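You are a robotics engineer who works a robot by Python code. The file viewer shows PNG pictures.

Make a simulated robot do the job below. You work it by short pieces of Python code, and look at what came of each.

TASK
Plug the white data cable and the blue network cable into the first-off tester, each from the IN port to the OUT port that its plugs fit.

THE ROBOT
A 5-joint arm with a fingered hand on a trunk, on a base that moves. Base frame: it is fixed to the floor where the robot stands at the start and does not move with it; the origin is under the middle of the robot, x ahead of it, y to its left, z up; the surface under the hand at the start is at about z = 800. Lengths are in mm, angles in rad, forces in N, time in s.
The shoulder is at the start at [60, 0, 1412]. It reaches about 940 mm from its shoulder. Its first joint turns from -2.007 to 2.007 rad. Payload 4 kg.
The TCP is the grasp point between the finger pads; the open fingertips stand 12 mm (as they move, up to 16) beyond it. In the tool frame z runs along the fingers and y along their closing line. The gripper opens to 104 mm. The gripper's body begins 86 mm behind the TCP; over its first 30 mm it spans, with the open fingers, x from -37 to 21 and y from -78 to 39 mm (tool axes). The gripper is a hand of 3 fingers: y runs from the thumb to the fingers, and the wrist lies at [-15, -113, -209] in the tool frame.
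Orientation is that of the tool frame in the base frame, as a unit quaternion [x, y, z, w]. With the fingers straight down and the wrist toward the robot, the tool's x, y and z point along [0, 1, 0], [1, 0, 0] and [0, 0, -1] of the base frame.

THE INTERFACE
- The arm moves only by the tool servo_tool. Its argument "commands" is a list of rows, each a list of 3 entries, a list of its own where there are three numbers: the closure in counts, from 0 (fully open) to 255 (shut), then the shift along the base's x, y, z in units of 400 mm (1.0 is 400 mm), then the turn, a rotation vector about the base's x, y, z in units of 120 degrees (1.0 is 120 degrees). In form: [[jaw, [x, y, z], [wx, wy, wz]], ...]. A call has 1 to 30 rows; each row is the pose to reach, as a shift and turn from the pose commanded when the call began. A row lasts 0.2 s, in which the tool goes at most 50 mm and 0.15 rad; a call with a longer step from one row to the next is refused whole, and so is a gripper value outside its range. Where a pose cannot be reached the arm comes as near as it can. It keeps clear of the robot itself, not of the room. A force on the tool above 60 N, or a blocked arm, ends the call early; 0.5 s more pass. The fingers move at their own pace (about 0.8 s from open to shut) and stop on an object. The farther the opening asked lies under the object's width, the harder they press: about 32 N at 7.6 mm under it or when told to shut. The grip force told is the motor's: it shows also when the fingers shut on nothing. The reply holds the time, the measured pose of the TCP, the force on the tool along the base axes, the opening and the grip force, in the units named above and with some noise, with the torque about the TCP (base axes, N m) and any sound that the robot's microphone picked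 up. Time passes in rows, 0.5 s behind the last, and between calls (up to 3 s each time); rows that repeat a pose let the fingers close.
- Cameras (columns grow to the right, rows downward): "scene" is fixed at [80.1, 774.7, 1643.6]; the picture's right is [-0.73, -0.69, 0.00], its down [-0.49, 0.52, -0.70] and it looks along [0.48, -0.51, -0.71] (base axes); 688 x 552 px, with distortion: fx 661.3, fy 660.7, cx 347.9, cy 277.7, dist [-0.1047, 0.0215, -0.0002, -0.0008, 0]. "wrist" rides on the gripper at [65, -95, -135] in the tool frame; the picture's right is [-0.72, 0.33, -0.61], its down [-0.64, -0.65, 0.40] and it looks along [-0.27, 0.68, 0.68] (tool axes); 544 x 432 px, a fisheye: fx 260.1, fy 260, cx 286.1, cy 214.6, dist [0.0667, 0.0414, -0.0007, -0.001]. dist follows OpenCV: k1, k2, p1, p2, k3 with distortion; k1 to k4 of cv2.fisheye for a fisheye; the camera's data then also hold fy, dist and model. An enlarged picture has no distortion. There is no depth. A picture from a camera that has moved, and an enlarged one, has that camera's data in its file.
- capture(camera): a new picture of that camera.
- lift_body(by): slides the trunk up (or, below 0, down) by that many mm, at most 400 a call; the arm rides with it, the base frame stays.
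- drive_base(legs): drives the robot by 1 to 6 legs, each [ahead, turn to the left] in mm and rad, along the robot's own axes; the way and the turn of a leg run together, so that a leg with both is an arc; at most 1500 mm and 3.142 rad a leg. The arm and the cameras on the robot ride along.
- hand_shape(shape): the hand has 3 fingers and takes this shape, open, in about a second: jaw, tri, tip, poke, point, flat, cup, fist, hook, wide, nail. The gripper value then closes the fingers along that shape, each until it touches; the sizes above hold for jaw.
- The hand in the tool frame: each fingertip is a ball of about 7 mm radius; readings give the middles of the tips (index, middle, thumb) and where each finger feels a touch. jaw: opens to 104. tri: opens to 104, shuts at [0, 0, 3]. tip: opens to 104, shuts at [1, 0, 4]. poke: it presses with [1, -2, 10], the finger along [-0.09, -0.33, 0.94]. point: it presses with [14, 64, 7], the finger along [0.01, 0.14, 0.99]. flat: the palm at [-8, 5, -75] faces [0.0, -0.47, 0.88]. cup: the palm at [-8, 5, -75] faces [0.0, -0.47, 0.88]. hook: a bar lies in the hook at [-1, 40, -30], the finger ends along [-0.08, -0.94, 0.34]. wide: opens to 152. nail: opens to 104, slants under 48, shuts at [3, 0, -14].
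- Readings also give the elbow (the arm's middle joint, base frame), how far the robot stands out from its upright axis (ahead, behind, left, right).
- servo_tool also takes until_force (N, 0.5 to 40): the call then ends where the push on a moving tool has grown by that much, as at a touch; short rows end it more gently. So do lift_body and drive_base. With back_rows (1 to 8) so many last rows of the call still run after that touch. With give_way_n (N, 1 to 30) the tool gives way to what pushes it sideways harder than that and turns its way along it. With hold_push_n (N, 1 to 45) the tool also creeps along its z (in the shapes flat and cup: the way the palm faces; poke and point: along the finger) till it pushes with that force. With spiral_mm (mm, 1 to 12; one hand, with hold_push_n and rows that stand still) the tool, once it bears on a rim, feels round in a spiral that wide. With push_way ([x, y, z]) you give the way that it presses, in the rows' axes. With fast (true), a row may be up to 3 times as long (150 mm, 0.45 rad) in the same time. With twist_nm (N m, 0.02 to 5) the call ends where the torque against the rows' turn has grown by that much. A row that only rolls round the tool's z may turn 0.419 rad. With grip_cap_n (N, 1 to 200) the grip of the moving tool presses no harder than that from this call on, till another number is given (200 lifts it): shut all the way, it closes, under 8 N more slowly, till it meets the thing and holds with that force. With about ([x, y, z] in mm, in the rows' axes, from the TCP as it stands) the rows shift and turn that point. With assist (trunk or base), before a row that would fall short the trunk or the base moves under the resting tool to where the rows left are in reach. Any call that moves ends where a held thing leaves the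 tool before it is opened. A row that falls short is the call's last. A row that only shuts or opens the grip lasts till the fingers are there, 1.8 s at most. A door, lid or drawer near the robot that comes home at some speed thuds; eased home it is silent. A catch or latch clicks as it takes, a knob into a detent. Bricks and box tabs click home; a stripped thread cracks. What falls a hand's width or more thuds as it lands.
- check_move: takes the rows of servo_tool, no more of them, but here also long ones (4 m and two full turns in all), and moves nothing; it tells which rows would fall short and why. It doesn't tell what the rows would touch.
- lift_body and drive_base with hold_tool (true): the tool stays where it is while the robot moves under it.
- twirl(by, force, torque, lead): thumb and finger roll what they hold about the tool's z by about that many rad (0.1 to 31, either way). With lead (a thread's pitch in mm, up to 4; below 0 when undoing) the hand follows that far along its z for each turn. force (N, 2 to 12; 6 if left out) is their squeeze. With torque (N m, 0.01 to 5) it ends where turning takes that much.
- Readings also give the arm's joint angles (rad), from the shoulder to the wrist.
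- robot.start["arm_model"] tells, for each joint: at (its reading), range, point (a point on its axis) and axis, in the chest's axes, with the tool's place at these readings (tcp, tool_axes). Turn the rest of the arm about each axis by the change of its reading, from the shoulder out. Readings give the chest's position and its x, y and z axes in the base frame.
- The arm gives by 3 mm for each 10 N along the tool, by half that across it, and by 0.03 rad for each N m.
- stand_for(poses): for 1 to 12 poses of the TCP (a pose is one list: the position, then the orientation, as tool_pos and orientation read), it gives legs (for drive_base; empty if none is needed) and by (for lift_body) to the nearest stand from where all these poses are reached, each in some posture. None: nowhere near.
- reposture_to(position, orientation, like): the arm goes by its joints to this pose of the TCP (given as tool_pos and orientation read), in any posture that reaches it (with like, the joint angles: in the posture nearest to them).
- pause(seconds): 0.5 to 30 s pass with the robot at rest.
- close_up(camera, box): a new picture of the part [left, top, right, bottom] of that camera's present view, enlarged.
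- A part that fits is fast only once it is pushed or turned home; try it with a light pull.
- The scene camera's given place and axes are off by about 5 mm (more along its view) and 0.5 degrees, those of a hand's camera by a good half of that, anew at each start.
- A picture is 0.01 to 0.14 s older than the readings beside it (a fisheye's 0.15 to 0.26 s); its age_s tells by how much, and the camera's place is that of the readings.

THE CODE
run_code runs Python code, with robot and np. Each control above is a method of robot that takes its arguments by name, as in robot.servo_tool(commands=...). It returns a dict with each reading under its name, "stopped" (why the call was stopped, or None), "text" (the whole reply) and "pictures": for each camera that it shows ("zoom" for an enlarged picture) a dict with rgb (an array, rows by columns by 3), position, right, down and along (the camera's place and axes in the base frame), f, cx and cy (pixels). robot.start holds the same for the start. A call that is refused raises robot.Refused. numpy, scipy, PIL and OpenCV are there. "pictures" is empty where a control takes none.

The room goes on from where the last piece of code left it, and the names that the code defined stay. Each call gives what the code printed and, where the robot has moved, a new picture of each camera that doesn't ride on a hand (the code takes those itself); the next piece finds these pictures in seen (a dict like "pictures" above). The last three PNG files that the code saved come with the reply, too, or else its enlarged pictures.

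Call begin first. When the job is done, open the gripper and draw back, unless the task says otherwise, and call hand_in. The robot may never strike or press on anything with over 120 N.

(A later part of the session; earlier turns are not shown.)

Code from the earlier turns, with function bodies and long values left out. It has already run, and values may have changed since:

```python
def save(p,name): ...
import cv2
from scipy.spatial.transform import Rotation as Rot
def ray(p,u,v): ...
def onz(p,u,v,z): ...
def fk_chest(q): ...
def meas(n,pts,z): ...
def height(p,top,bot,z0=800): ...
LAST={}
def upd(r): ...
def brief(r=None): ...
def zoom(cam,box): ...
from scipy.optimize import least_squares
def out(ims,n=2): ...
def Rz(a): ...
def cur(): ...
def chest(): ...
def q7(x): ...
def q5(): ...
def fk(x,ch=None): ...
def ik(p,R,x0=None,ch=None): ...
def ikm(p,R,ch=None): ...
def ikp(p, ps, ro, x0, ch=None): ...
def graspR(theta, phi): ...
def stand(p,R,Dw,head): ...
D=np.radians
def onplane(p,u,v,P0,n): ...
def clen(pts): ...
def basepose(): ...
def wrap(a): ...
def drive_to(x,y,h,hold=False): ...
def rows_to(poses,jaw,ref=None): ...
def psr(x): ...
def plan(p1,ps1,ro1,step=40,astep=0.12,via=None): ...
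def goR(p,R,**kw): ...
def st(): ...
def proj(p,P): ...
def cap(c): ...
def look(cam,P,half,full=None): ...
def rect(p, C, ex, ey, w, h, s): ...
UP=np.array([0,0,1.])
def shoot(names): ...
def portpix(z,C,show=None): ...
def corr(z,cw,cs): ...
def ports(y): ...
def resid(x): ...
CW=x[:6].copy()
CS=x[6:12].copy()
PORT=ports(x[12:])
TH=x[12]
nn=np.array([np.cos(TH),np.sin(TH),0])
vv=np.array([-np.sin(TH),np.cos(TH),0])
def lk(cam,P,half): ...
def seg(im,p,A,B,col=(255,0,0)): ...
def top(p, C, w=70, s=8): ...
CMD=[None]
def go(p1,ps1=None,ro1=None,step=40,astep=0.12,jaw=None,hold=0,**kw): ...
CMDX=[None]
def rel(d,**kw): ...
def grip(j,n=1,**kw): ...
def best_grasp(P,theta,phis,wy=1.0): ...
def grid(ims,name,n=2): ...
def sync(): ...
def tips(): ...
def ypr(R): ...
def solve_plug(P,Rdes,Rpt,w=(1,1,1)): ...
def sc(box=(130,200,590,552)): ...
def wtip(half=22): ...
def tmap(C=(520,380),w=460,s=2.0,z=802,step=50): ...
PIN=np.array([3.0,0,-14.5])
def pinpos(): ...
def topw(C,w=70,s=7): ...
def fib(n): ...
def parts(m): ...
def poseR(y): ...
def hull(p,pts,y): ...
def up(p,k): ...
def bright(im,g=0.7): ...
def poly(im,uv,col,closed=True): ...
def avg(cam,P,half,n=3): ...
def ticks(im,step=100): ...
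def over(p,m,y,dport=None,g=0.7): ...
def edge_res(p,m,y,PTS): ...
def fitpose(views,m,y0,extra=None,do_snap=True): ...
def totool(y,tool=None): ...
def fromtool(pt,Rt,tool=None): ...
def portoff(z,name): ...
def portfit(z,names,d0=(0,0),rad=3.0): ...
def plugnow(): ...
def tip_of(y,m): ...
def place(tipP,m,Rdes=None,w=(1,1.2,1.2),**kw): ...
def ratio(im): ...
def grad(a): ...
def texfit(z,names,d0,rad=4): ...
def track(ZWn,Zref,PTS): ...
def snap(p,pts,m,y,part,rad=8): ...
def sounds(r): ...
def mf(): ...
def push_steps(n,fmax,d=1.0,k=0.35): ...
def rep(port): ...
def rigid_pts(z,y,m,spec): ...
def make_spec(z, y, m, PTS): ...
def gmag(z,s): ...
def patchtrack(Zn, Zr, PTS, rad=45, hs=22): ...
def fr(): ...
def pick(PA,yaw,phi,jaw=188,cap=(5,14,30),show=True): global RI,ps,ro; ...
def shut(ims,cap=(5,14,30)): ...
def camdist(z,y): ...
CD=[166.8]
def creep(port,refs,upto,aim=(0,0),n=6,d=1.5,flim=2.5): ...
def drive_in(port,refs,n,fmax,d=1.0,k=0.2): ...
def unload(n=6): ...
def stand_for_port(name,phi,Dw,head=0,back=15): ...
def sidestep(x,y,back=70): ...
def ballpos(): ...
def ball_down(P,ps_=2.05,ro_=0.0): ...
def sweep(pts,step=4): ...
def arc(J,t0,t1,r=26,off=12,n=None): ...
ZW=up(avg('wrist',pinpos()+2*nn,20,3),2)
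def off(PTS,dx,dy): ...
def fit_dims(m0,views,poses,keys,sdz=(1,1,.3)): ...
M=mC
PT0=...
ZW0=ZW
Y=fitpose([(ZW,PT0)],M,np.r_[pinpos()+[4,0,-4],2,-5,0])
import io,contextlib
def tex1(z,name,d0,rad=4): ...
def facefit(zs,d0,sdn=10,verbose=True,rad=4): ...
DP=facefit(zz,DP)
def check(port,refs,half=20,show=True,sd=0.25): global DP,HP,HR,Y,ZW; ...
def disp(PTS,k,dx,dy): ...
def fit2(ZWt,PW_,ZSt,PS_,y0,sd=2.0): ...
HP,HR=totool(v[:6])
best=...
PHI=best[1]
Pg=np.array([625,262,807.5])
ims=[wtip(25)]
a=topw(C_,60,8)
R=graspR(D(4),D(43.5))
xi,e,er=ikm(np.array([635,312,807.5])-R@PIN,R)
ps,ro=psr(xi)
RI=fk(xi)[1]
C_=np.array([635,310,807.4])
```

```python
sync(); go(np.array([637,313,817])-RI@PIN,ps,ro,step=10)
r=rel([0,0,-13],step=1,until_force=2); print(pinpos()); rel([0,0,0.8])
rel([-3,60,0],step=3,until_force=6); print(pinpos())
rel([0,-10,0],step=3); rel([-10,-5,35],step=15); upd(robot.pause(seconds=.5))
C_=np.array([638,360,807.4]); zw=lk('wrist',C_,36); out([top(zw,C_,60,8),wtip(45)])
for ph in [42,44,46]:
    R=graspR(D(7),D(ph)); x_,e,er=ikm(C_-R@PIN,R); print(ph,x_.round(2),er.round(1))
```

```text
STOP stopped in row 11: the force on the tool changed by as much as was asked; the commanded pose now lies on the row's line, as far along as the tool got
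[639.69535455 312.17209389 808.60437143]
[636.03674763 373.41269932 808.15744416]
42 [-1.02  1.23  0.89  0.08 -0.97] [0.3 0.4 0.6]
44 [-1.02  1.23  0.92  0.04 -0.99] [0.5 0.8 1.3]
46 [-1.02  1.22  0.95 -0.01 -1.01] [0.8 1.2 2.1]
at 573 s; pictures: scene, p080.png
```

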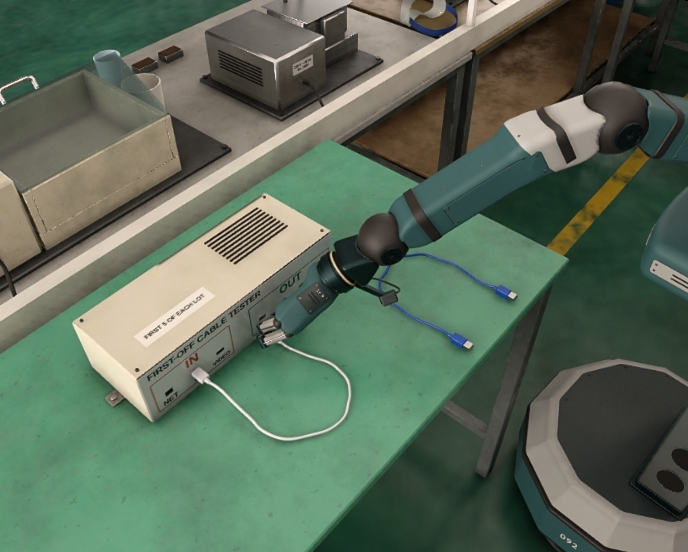

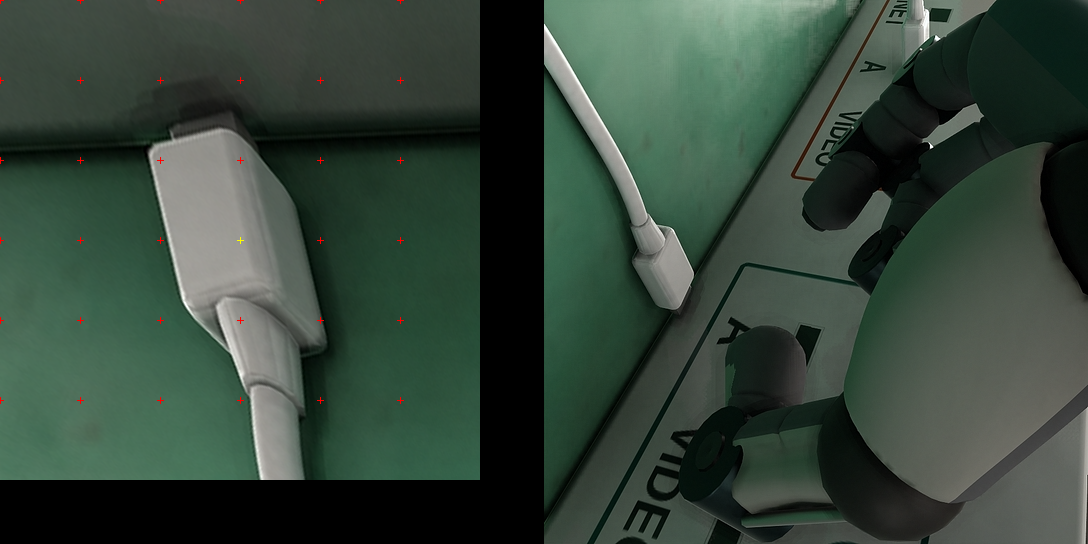

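```python
def patchtrack(Zn,Zr,PTS):
    k=Zn['f']/Zr['f']; A0=np.array([[k,0,Zn['cx']-k*Zr['cx']],[0,k,Zn['cy']-k*Zr['cy']]],np.float32)
    mask=np.zeros(Zr['rgb'].shape[:2],np.uint8)
    for v in PTS.values(): cv2.fillConvexPoly(mask,cv2.convexHull(np.array(v,np.int32)),1)
    mask=cv2.dilate(mask,np.ones((15,15)))
    Tn=cv2.warpAffine(Zn['rgb'],A0,Zr['rgb'].shape[1::-1],flags=cv2.INTER_LINEAR|cv2.WARP_INVERSE_MAP,borderMode=cv2.BORDER_REPLICATE)
    def feat(im,s):
        im=im.astype(np.float32)
        return cv2.GaussianBlur(im[...,0]*1.6-im[...,1]*0.6 if FEAT[0]=='w' else im[...,2]-0.5*(im[...,1]+im[...,0]),(0,0),s)
    x,y,w,h=cv2.boundingRect(mask); m=90; a=cv2.copyMakeBorder(feat(Tn,3),m,m,m,m,cv2.BORDER_REPLICATE)
    s=cv2.matchTemplate(a[y:y+h+2*m,x:x+w+2*m],feat(Zr['rgb'],3)[y:y+h,x:x+w],cv2.TM_CCOEFF_NORMED); j,i=cv2.minMaxLoc(s)[3]
    A=np.array([[1,0,m-j],[0,1,m-i]],np.float32)
    for s in [6,3,2]:
        try: _,A=cv2.findTransformECC(feat(Tn,s),feat(Zr['rgb'],s),A.copy(),cv2.MOTION_AFFINE if s<6 else cv2.MOTION_EUCLIDEAN,(3,60,1e-5),mask,1)
        except cv2.error: print('ecc failed')
    Ai=cv2.invertAffineTransform(A); o={}
    for kk,v in PTS.items():
        q=np.array(v,float)@Ai[:,:2].T+Ai[:,2]; o[kk]=q@A0[:,:2].T+A0[:,2]
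    return o
FEAT=['w']; RMS=[0]; PICS=[]
def check(port,refs,half=20,show=False,sd=0.25):
    global HP,HR,DP,ZW,Y
    f=cap('wrist'); z=look('wrist',pinpos()+2*nn,half,f); ZW=up(corr(z,CW,CS),2)
    pts=patchtrack(ZW,ZW0,PT0)
    with contextlib.redirect_stdout(io.StringIO()) as b:
        Y=fitpose([(ZW,pts)],M,plugnow(),extra=lambda y:[(camdist(ZW,y)-CD[0])/sd*k for k in (0.5,0.5,0.5,0.5)])
    RMS[0]=float(b.getvalue().split('rms')[1].split()[0])
    if RMS[0]<0.2: HP,HR=totool(Y)
    zz=[]
    for n in refs:
        z=corr(look('wrist',PORT[n]-7*UP,28,f),CW,CS)
        for k in ['position','right','down','along']: z[k]=ZW[k]
        zz.append((n,z))
    DP=facefit(zz,DP,sdn=2,verbose=show)
    print('t %.0f rms %.2f dn %.1f'%(LAST['clock'],RMS[0],DP@nn),end=' '); e=rep(port)
    PICS.append(over(ZW,M,Y,DP)[150:1000,150:950])
    return e
def fq():
    F=np.array(LAST['contact_force']); print('  F along %.1f left %.1f up %.1f'%(-F@nn,F@vv,F[2]),LAST['tool_pos'],LAST['finger_force']); return F
RC=['OA','OC','ONET']
ims=pick(np.array([638.5,361.8,807.5]),9.5,44,jaw=195)
grip(255,2,grip_cap_n=5,hold_push_n=3,push_way=[0,0,-1]); grip(255,1,grip_cap_n=30); tips(); CMD[0]=None; CMDX[0]=None
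HP=np.array([2.6,-1.5,-9.8]); HR=graspR(0,D(44)).T@Rot.from_euler('ZYX',[1,-4,0],degrees=True).as_matrix()
rel([-8,0,16],step=6); place(PORT['OC']+DP-9*nn,M,w=(1,1,1),step=15,astep=0.05,hold=1)
PICS.clear(); e=check('OC',RC); print(ypr(graspR(0,D(44))@HR))
if RMS[0]<0.15:
    sync(); place(PORT['OC']+DP-5*nn+0.3*UP,M,Rdes=Rz(TH)@Rot.from_euler('y',D(1.0)).as_matrix(),w=(1,1.2,1),step=4,astep=0.04,hold=1)
    e=check('OC',RC)
    for k in range(7):
        if RMS[0]>0.15 or abs(Y[4])>6: break
        lat=-(e@vv)*vv+(0.25-e[2])*UP
        adv=min(2.0,-2.0-e@nn) if np.linalg.norm(lat)>0.8 and e@nn<0.5 else 3.0
        r=rel(0.7*np.clip(lat,-2,2)*(e@nn<1)+max(adv,0)*nn,step=1.5); F=fq(); e=check('OC',RC)
        if np.linalg.norm(F)>2.3 or e@nn>3: break
out(PICS[:1]+PICS[-2:],3)
```

```text
hand ypr [ 9.3 -0.1 -0.1] q [-1.02  1.23  0.9   0.04 -1.02]
STOP stopped in row 10: the force on the tool changed by as much as was asked; the commanded pose now lies on the row's line, as far along as the tool got
[638.  363.1 807.6]
tips [1.6, 18.8, -14.4] [2.5, -19.8, -15.1] touch [None, None, [8.2, -14.7, -8.1]]
tips [4.5, 9.8, -12.8] [3.0, -12.6, -14.9] touch [[0.7, 4.9, -8.5], None, [1.2, -6.1, -8.1]]
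plug ypr [3.3 0.9 0.7] q [-0.96  0.94  1.35 -0.07 -0.92]
t 585 rms 0.04 dn 2.3 tip: depth -8.92 left -1.52 up -2.11 | at mouth left -1.86 up -2.44 | yaw err -2.2 pitch 2.1 roll -6.3
[-2.5 -2.9 -6.3]
plug ypr [-1.1 -0.2 -1.3] q [-0.95  0.94  1.4  -0.2  -0.9 ]
t 586 rms 0.06 dn 1.1 tip: depth -4.25 left -0.22 up -0.66 | at mouth left -0.59 up -0.56 | yaw err -5.0 pitch -1.4 roll -2.6
  F along 0.1 left -0.6 up 0.3 [652.2, 276.7, 837.1] 14.0
t 587 rms 0.04 dn 3.6 tip: depth -3.83 left 0.59 up -1.14 | at mouth left 0.41 up -1.14 | yaw err -2.7 pitch 0.1 roll 1.2
  F along 0.1 left 0.0 up -0.5 [655.5, 275.9, 836.8] 13.9
t 588 rms 0.04 dn 3.1 tip: depth -1.41 left 0.18 up -0.53 | at mouth left 0.11 up -0.53 | yaw err -2.8 pitch -0.0 roll 1.1
  F along 0.4 left 0.1 up 0.4 [655.6, 276.1, 837.2] 13.8
t 588 rms 0.04 dn 2.7 tip: depth -0.92 left -0.52 up 0.09 | at mouth left -0.57 up 0.10 | yaw err -3.2 pitch -0.3 roll 1.0
  F along 5.2 left 1.5 up -0.3 [655.1, 277.9, 837.8] 29.5
t 589 rms 0.06 dn 2.1 tip: depth -0.14 left 0.79 up 0.28 | at mouth left 0.78 up 0.27 | yaw err -3.6 pitch 0.5 roll -0.4
at 589 s; pictures: scene, p081.png
```

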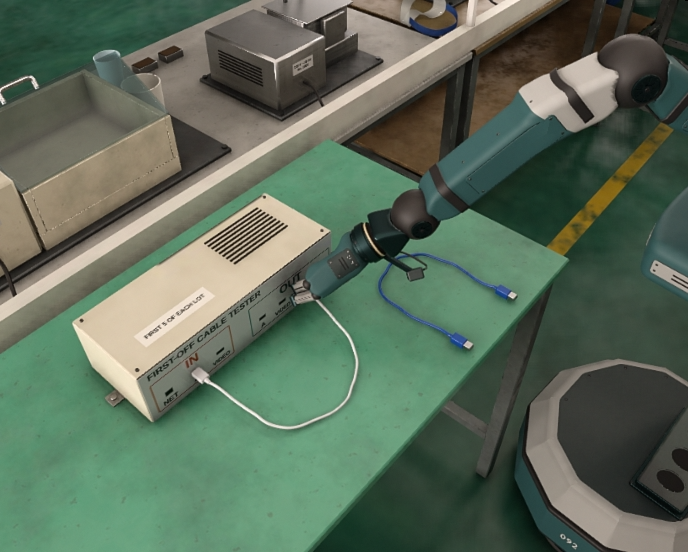

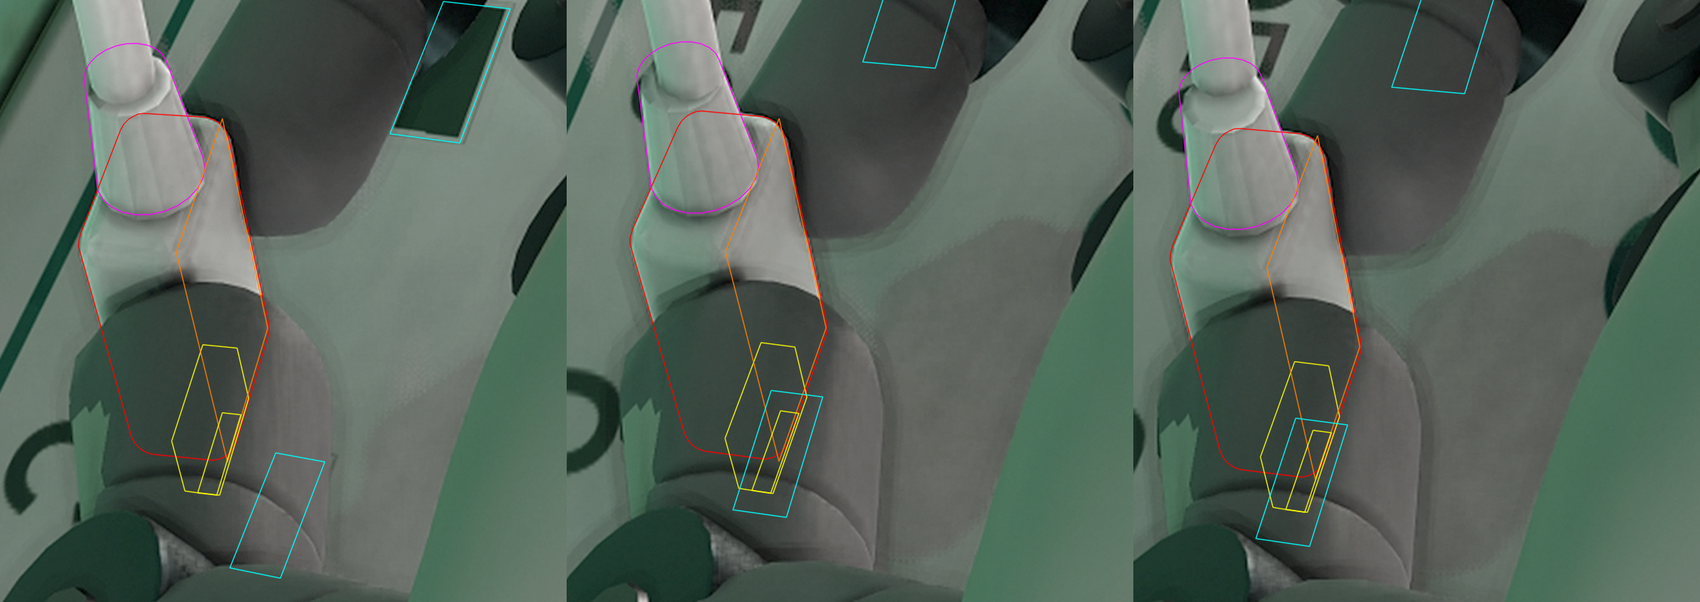

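```python
F=fr(); tips(); e=check('OC',RC,show=True)
out([ticks(bright(ZW['rgb']))],1)
```

```text
F along 6.2 left 1.4 up -0.1 pos [655.2, 277.7, 837.9] grip 6.0 29.9 [2.7, 9.1, -13.1] [6.2, -12.9, -14.1]
tips [2.7, 9.1, -13.1] [6.2, -12.9, -14.1] touch [[4.5, 3.7, -8.3], None, [3.0, -8.3, -7.8]]
 face dn 2.35 dv 0.69 dz 0.21 [('OA', 3298), ('OC', 1775), ('ONET', 4541)] [-0.    0.35  0.01 -0.   -0.01 -0.28]
t 590 rms 0.03 dn 2.4 tip: depth -0.62 left 1.53 up -0.82 | at mouth left 1.49 up -0.84 | yaw err -3.8 pitch 2.1 roll 10.5
at 590 s; pictures: scene, p082.png
```

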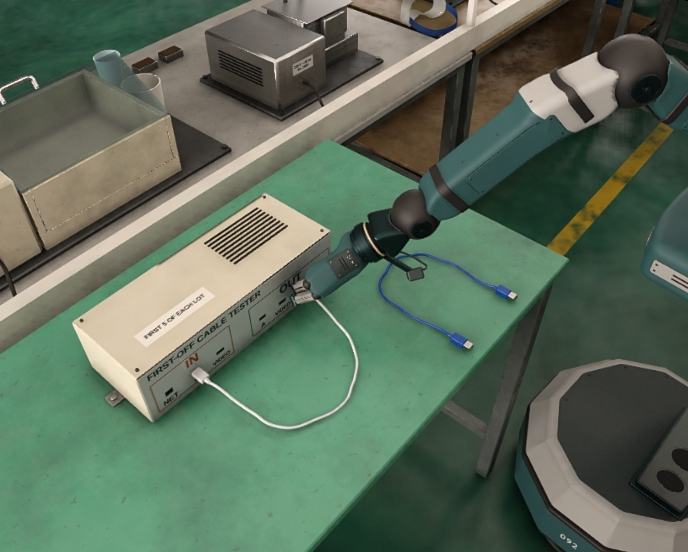

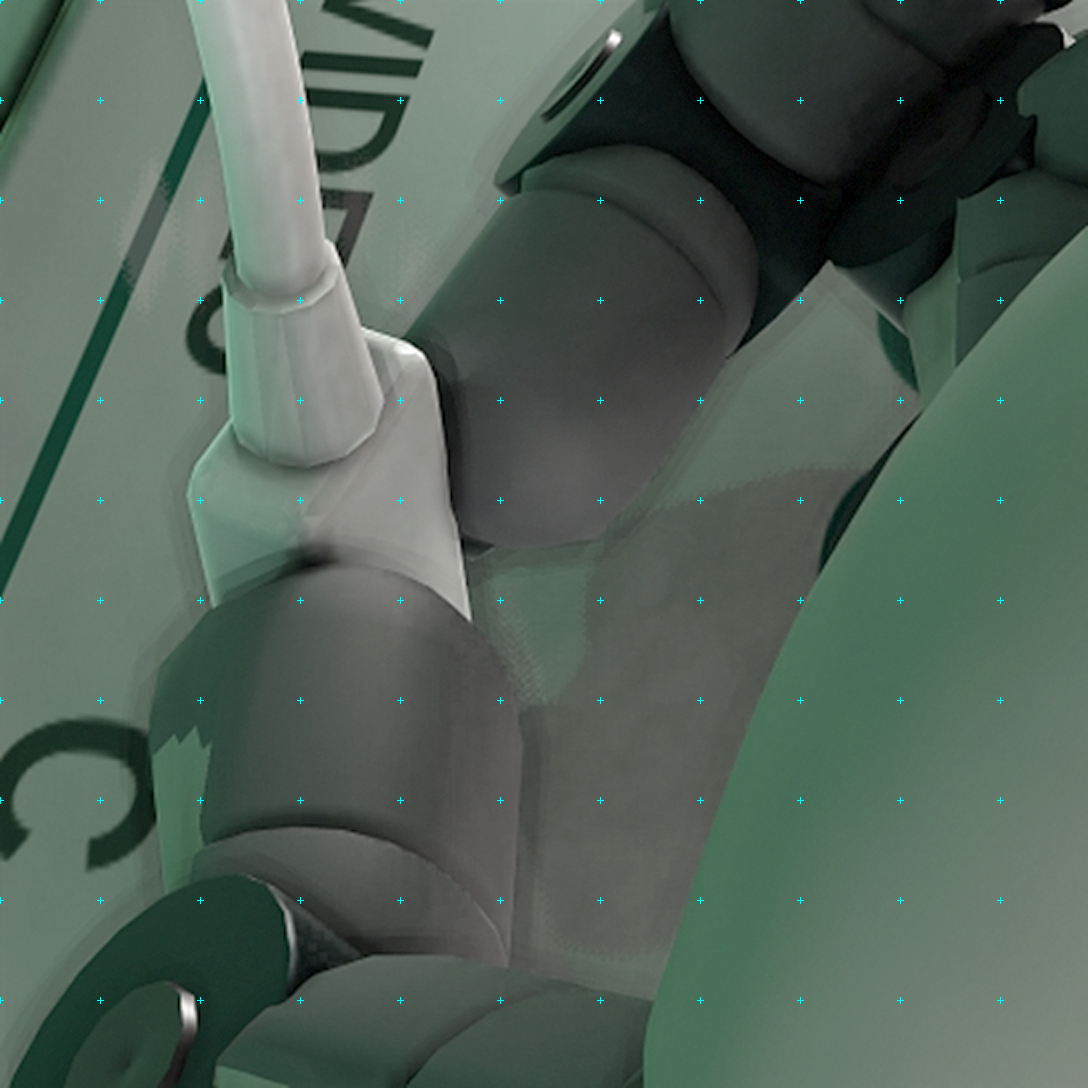

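```python
PICS.clear()
rel(-6*nn-2.0*vv,step=2,hold=1); fq(); e=check('OC',RC)
def creep(port,refs,upto,aim=(0,0),n=7,d=1.8,flim=2.2):
    global e
    for k in range(n):
        if RMS[0]>0.15 or abs(Y[4])>7: print('bad fit'); break
        lat=(aim[0]-e@vv)*vv+(aim[1]-e[2])*UP
        adv=min(d,-1.8-e@nn) if np.linalg.norm(lat)>0.9 and e@nn<0.5 else d
        r=rel(0.7*np.clip(lat,-2,2)*(e@nn<1)+max(adv,0)*nn,step=1.0,hold=2); F=np.array(LAST.get('mean force',LAST['contact_force'])); print('  F along %.1f left %.1f up %.1f'%(-F@nn,F@vv,F[2]),LAST['tool_pos']); e=check(port,refs)
        if np.linalg.norm(F)>flim or e@nn>upto: break
creep('OC',RC,2.5,aim=(-0.5,0.1))
out(PICS[:1]+PICS[-2:],3)
```

```text
F along 0.4 left 0.0 up -0.2 [651.8, 274.0, 838.2] 13.9
t 591 rms 0.16 dn 1.8 tip: depth -3.13 left -2.43 up -0.21 | at mouth left -2.82 up -0.15 | yaw err -7.2 pitch -1.1 roll 8.6
bad fit
at 591 s; pictures: scene, p083.png
```

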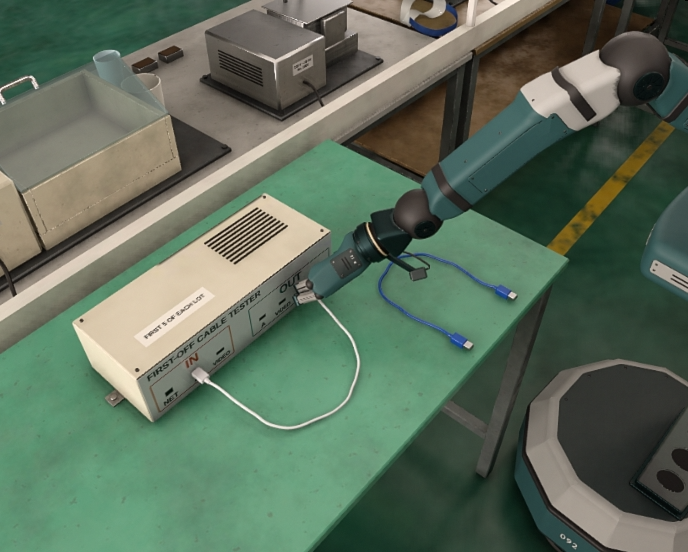

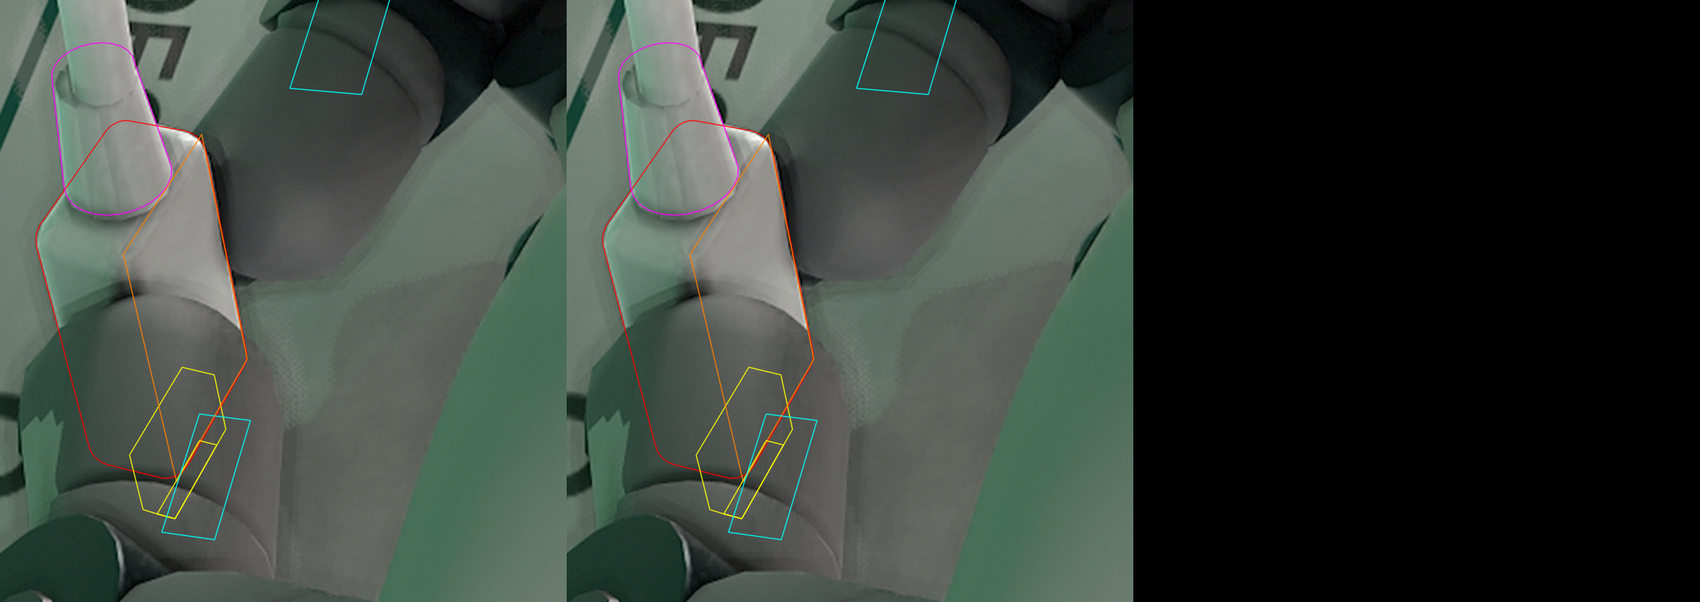

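```python
ZW=up(avg('wrist',pinpos()+2*nn,20,3),2)
im=ticks(bright(ZW['rgb']),50); out([cv2.resize(im[200:700,150:550],None,fx=2,fy=2,interpolation=cv2.INTER_CUBIC)],1)
```

```text
at 591 s; pictures: p084.png
```

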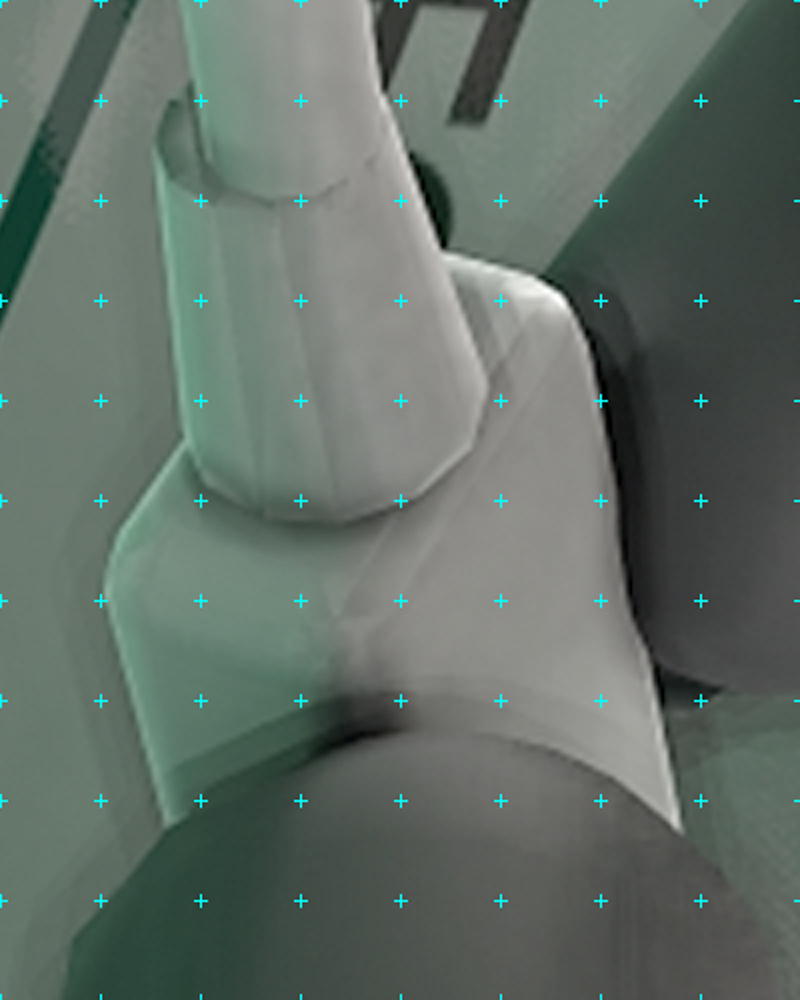

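```python
PT0=disp(dict(body=[(165,474),(135,520),(108,610),(125,675),(145,745),(160,805),(465,257),(500,266),(535,277),(585,340),(655,690),(667,760),(678,815)],
 sleeve=[(156,170),(169,290),(183,410),(405,145),(440,245),(473,340),(235,508),(320,523),(410,500),(470,455),(164,118)]),2,150,200)
ZW0=ZW; Y=fitpose([(ZW,PT0)],M,plugnow()); print('free dist',camdist(ZW,Y)); HP,HR=totool(Y)
PICS.clear(); e=check('OC',RC); print(ypr(graspR(0,D(44))@HR))
Rd=Rz(TH)@Rot.from_euler('ZYX',[-2,0.5,3],degrees=True).as_matrix()
sync(); place(PORT['OC']+DP-5*nn,M,Rdes=Rd,w=(1,1.2,1),step=2,astep=0.03,hold=2); e=check('OC',RC)
creep('OC',RC,2.5,aim=(-0.4,0.0))
out(PICS[:1]+PICS[-2:],3)
```

```text
pose [644.33 273.42 840.61  -1.57   0.83  11.01] sd [0.83 0.8  0.42 0.99 0.47 1.07] rms 0.026
free dist 167.82311560869022
t 591 rms 0.04 dn 1.8 tip: depth -3.13 left -1.55 up -0.69 | at mouth left -1.81 up -0.71 | yaw err -4.7 pitch 0.4 roll 9.2
[-4.  -2.7  4.5]
plug ypr [0.1 0.5 3.1] q [-0.96  0.94  1.34 -0.04 -0.98]
t 593 rms 0.07 dn 2.3 tip: depth -6.01 left -1.49 up 0.63 | at mouth left -1.66 up 0.68 | yaw err -1.6 pitch -0.4 roll 2.5
  F along 0.3 left 0.4 up 0.1 [651.6, 275.8, 837.2]
t 594 rms 0.09 dn 2.5 tip: depth -3.78 left 0.44 up 2.16 | at mouth left 0.49 up 2.28 | yaw err 0.8 pitch -1.9 roll -7.4
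  F along 0.4 left -0.3 up -0.4 [653.4, 275.4, 836.5]
t 595 rms 0.08 dn 2.8 tip: depth -2.49 left 0.41 up 1.01 | at mouth left 0.43 up 1.10 | yaw err 0.6 pitch -2.2 roll -7.8
  F along -0.2 left 0.3 up -0.1 [653.6, 274.7, 834.9]
t 596 rms 0.08 dn 1.4 tip: depth -1.63 left -0.55 up -0.27 | at mouth left -0.55 up -0.21 | yaw err 0.1 pitch -2.3 roll -7.6
  F along 3.8 left -0.1 up -0.1 [654.9, 275.1, 835.9]
t 597 rms 0.17 dn 1.5 tip: depth -0.44 left -0.09 up -0.62 | at mouth left -0.09 up -0.64 | yaw err -0.1 pitch 2.2 roll -14.0
at 597 s; pictures: scene, p085.png
```

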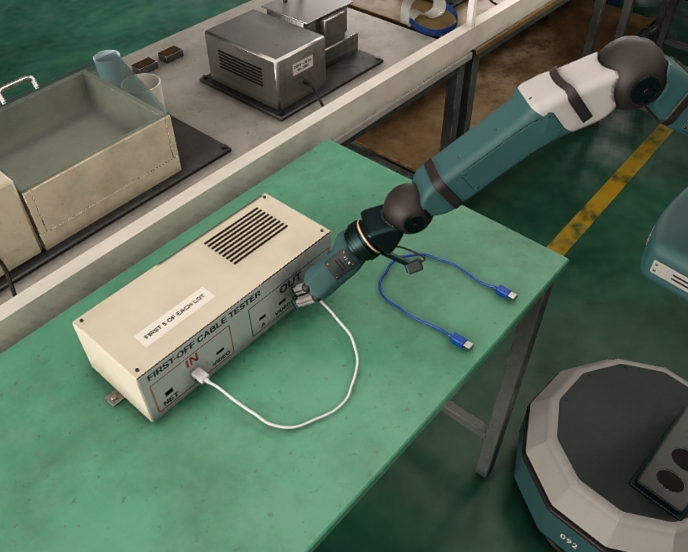

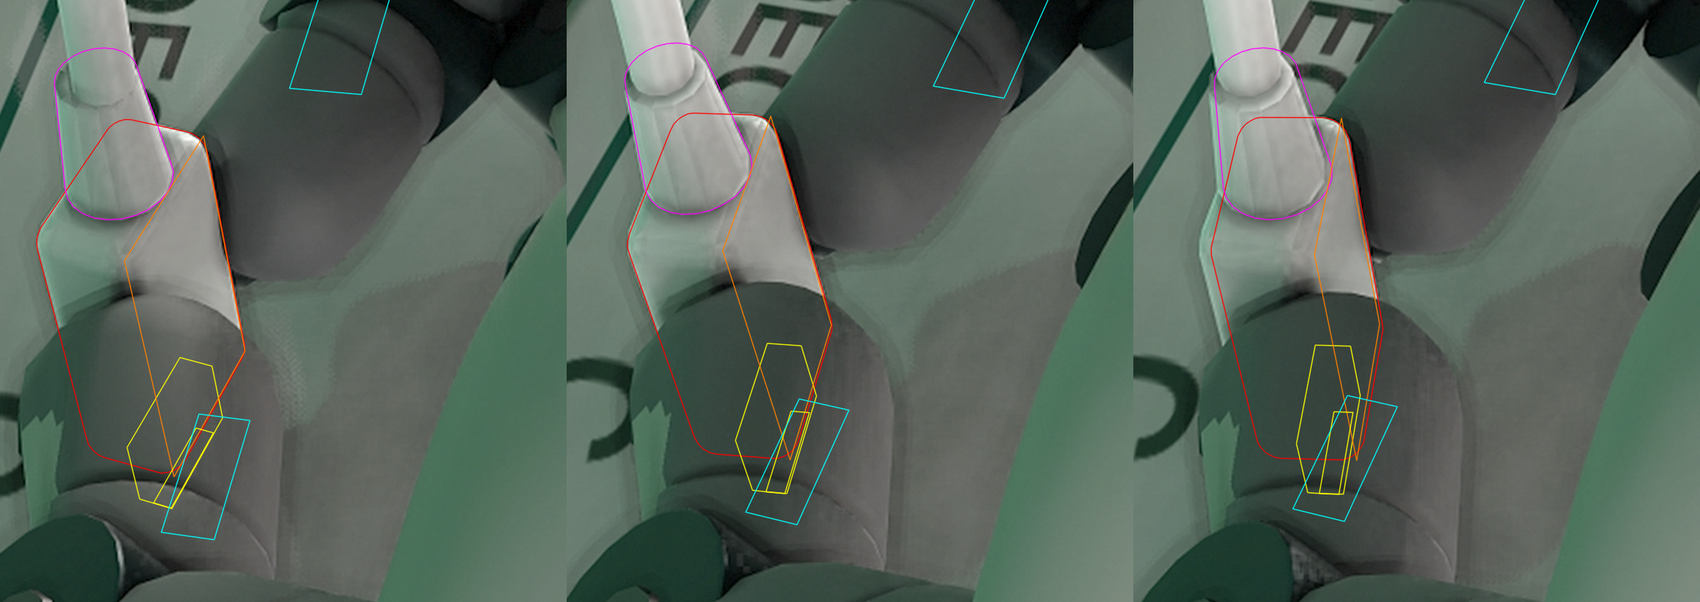

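```python
def onhull(p,m,y,PTS):
    P=parts(m); o={}
    for k,v in PTS.items():
        _,E=hull(p,P[k],y); v=np.array(v,float); d=v@E[:,:2].T+E[:,2]; i=d.argmax(1); o[k]=v-E[i,:2]*d.max(1)[:,None]
    return o
def fit_track(z,pts,y0,extra):
    y=np.array(y0,float)
    def solve(P,y):
        return least_squares(lambda y: np.r_[edge_res(z,M,y,P)/0.08,(y[:3]-y0[:3])/5,(y[3:]-y0[3:])/10,extra(y)],y,loss='soft_l1').x
    y=solve(pts,y)
    for rad in [18,12,6]:
        P=onhull(z,M,y,pts); P={k:snap(z,v,M,y,k,rad) for k,v in P.items()}; y=solve(P,y)
    r=edge_res(z,M,y,P); return y,float(np.sqrt(np.mean(np.minimum(r**2,0.25))))
def check(port,refs,half=20,show=False,sd=0.25):
    global HP,HR,DP,ZW,Y
    f=cap('wrist'); z=look('wrist',pinpos()+2*nn,half,f); ZW=up(corr(z,CW,CS),2)
    Y,RMS[0]=fit_track(ZW,patchtrack(ZW,ZW0,PT0),plugnow(),lambda y:[(camdist(ZW,y)-CD[0])/sd*k for k in (0.5,0.5,0.5,0.5)])
    if RMS[0]<0.2: HP,HR=totool(Y)
    zz=[]
    for n in refs:
        z=corr(look('wrist',PORT[n]-7*UP,28,f),CW,CS)
        for k in ['position','right','down','along']: z[k]=ZW[k]
        zz.append((n,z))
    DP=facefit(zz,DP,sdn=2,verbose=show)
    print('t %.0f rms %.2f dn %.1f'%(LAST['clock'],RMS[0],DP@nn),end=' '); e=rep(port)
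    PICS.append(over(ZW,M,Y,DP)[150:1000,150:950])
    return e
PICS.clear(); e=check('OC',RC)
rel(-5*nn,step=2); rel(6.5*UP,step=2,hold=1); e=check('OC',RC)
r=rel(8*nn,step=0.8,until_force=1.8); fq(); e=check('OC',RC)
rel(-3.5*nn,step=2,hold=1); fq(); e=check('OC',RC)
out(PICS,4)
```

```text
t 597 rms 0.04 dn 1.5 tip: depth -0.67 left -0.11 up -1.06 | at mouth left -0.11 up -1.09 | yaw err 0.1 pitch 2.3 roll -8.0
STOP stopped in row 3: the held thing left the tool; the commanded pose is now the measured one
ecc failed
ecc failed
ecc failed
t 600 rms 0.11 dn 2.7 tip: depth -7.30 left 5.93 up 9.18 | at mouth left 6.07 up 9.35 | yaw err 1.1 pitch -1.4 roll -7.9
  F along -1.1 left 0.3 up -0.3 [658.6, 273.7, 842.6] 30.2
ecc failed
ecc failed
ecc failed
t 602 rms 0.14 dn 2.7 tip: depth -2.45 left 8.53 up 7.47 | at mouth left 8.97 up 7.34 | yaw err 10.3 pitch 2.9 roll 10.2
  F along 0.0 left -0.1 up -0.4 [654.6, 274.7, 841.4] 29.4
ecc failed
ecc failed
ecc failed
t 603 rms 0.16 dn 1.1 tip: depth -1.16 left 0.91 up 9.93 | at mouth left 0.76 up 10.01 | yaw err -7.4 pitch -3.8 roll -2.9
at 603 s; pictures: scene, p086.png
```

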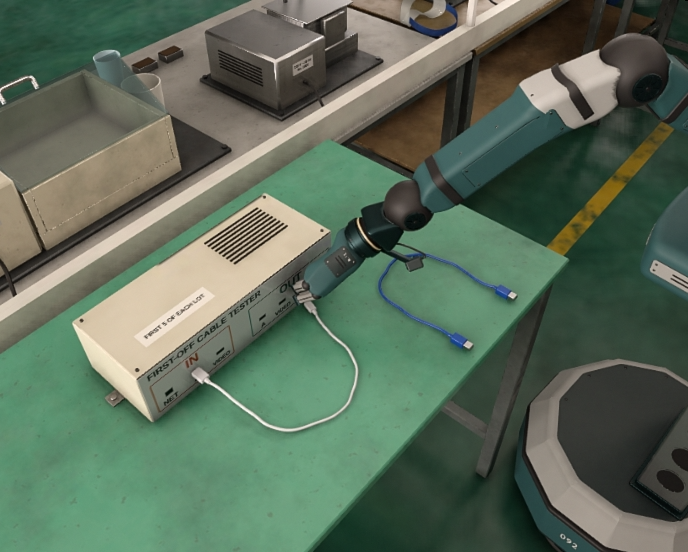

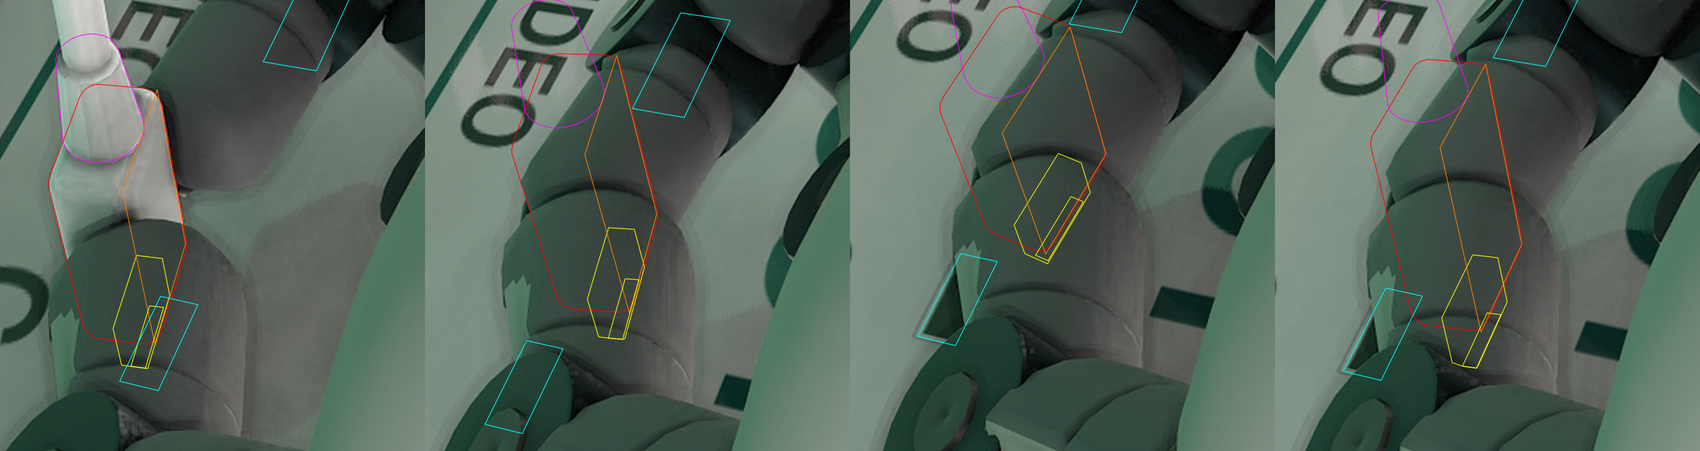

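```python
grip(190,1,grip_cap_n=8); rel([-30,0,15],step=10); upd(robot.pause(seconds=.5))
C_=np.array([635,270,807.4]); a=topw(C_,60,8)
go([540,120,920],2.3,-0.7)
out([a,top(lk('scene',C_,50),C_,60,8),tmap((520,350),380,1.3)],3)
```

```text
at 607 s; pictures: scene, p087.png
```

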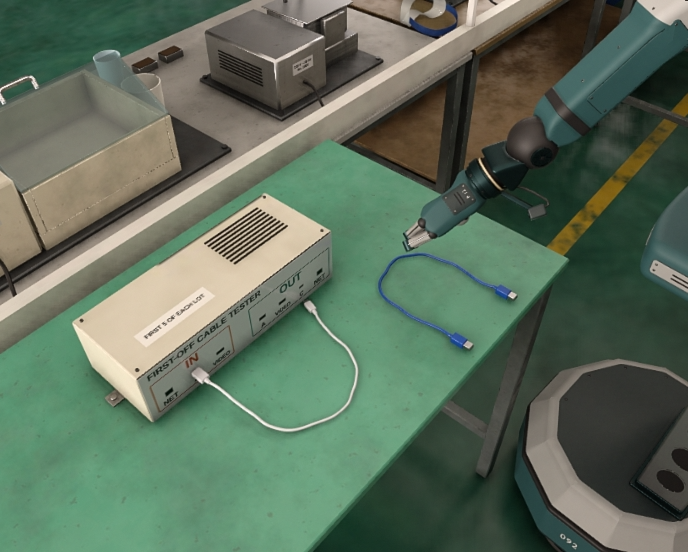

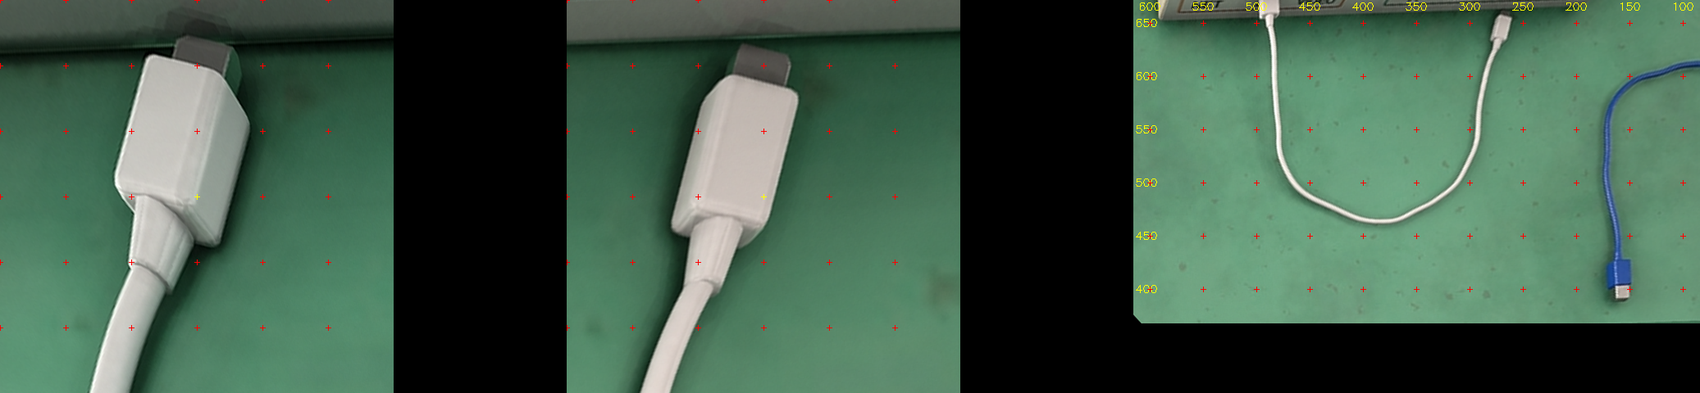

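```python
upd(robot.hand_shape(shape='poke')); grip(0,1)
go([500,340,880],2.05,0.0)
ball_down([495,345])
sweep([[440,342]],step=4); print(ballpos())
rel([8,0,0]); rel([0,0,50],step=15); go([540,120,920],2.3,-0.7)
C_=np.array([600,275,807.4]); out([top(lk('scene',C_,55),C_,80,7),tmap((520,350),380,1.3)],2)
```

```text
STOP stopped in row 13: the force on the tool changed by as much as was asked; the commanded pose now lies on the row's line, as far along as the tool got
ball [494.3 345.2 804.2] [[2.7, -2.8, 8.0], None, None]
[441.4491876  343.09895677 807.9604053 ]
at 625 s; pictures: scene, p088.png
```

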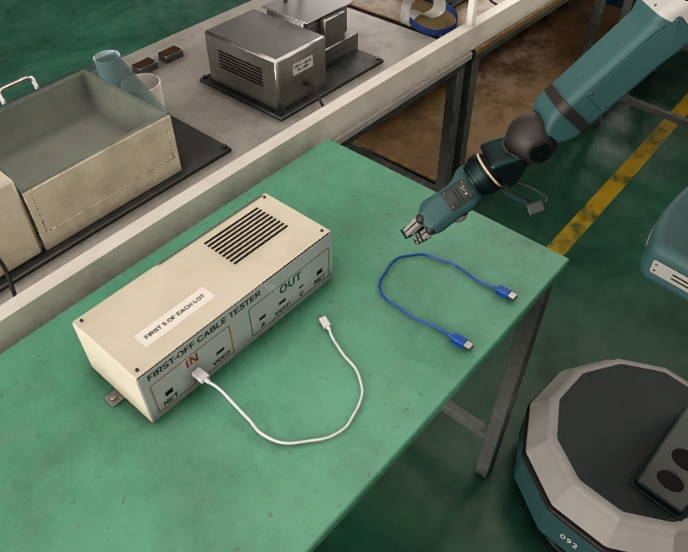

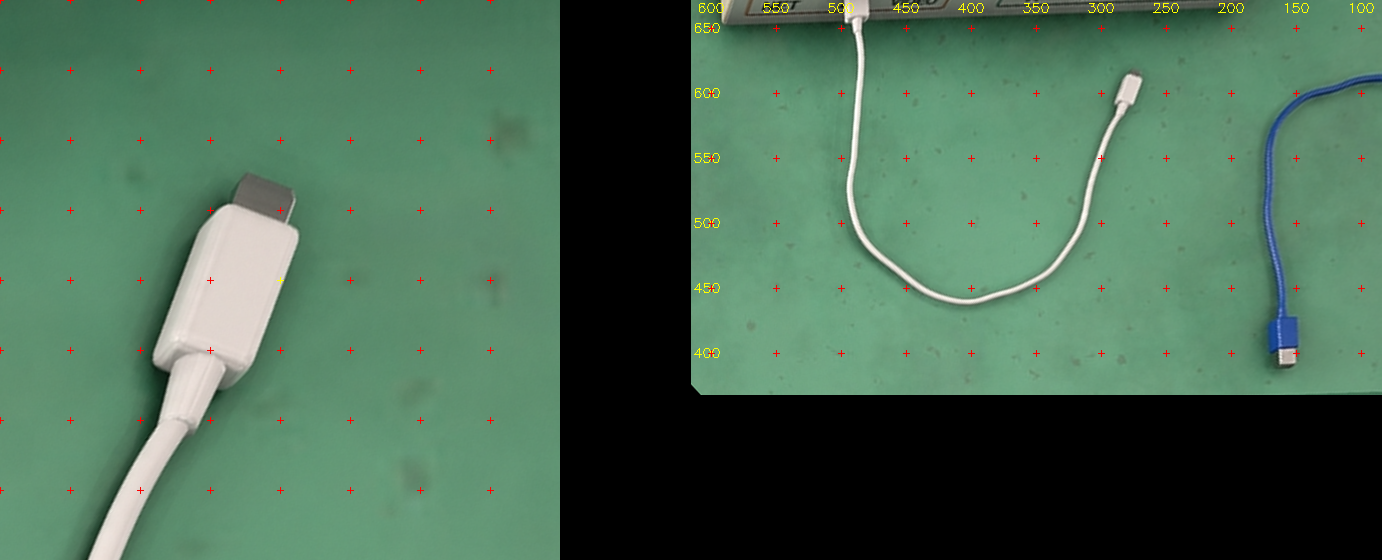

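```python
def best_phi(P,yaw,phis):
    res=[]
    for ph in phis:
        R=graspR(D(yaw),D(ph)); x_,e_,er=ikm(np.array(P)-R@PIN,R); res.append((np.linalg.norm(er)+e_,ph,x_))
    return min(res,key=lambda a:a[0])
PC=np.array([600,281.5,807.5]); b=best_phi(PC,-21,np.arange(4,24,2.)); print(b); PHI=b[1]
upd(robot.hand_shape(shape='nail')); grip(192,1,grip_cap_n=8)
ps,ro=psr(b[2]); RI=fk(b[2])[1]
go(PC+[-10,-20,70]-RI@PIN,ps,ro,step=25); sync(); go(PC+[0,0,30]-RI@PIN,ps,ro,step=12); upd(robot.pause(seconds=.5)); st()
C_=np.array([600,281.5,807.4]); out([topw(C_,50,10),wtip(40)])
```

```text
(np.float64(0.14437859221913868), np.float64(12.0), array([-0.97666436,  1.02836354,  1.19187993,  0.24695797, -0.33640664]))
pos [605.4, 278.8, 824.5] q [-0.977  0.97   1.206  0.29  -0.333] F [0.15, -0.17, -0.36] T [0.0, 0.0, 0.01] gap 25.9 0.1 chest [115.4, -310.5, 1043.3]
at 631 s; pictures: scene, p089.png
```

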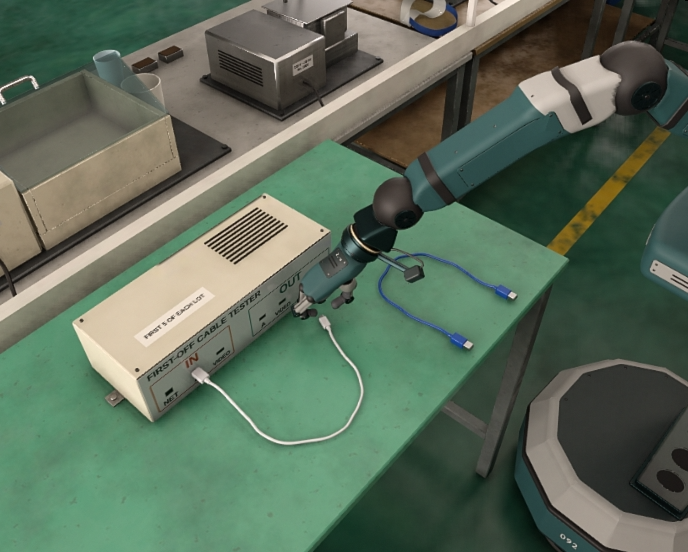

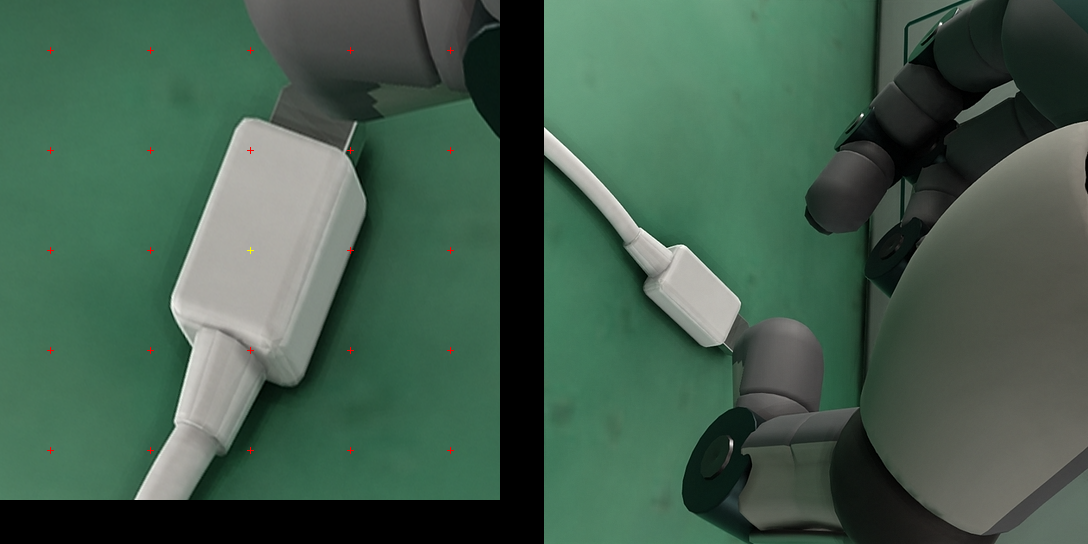

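```python
ims=pick(np.array([602.3,279.5,807.5]),-20.5,12.5,jaw=195)
grip(255,2,grip_cap_n=5,hold_push_n=3,push_way=[0,0,-1]); tips(); ims.append(wtip(25))
grip(255,2,grip_cap_n=20); st(); tips(); ims.append(wtip(25)); CMD[0]=None; CMDX[0]=None
ims.append(lk('scene',pinpos(),25))
out(ims,4)
```

```text
hand ypr [-20.5   0.1   0. ] q [-0.97  1.03  1.2   0.24 -0.35]
STOP stopped in row 13: the force on the tool changed by as much as was asked; the commanded pose now lies on the row's line, as far along as the tool got
[603.1 279.  808.7]
tips [1.7, 18.6, -14.1] [2.5, -21.4, -14.9] touch [[6.4, 15.5, -7.5], None, None]
tips [3.9, 10.3, -14.6] [2.7, -13.5, -14.6] touch [[3.1, 7.0, -10.5], None, [1.0, -7.9, -10.2]]
pos [607.2, 277.4, 795.4] q [-0.972  1.025  1.194  0.248 -0.349] F [0.36, 0.01, 3.52] T [0.04, 0.02, 0.0] gap 6.2 20.0 chest [115.0, -310.8, 1043.4]
tips [3.8, 10.5, -12.9] [2.1, -13.3, -14.9] touch [[1.0, 4.4, -8.5], None, [0.3, -8.2, -9.4]]
at 640 s; pictures: scene, p090.png
```

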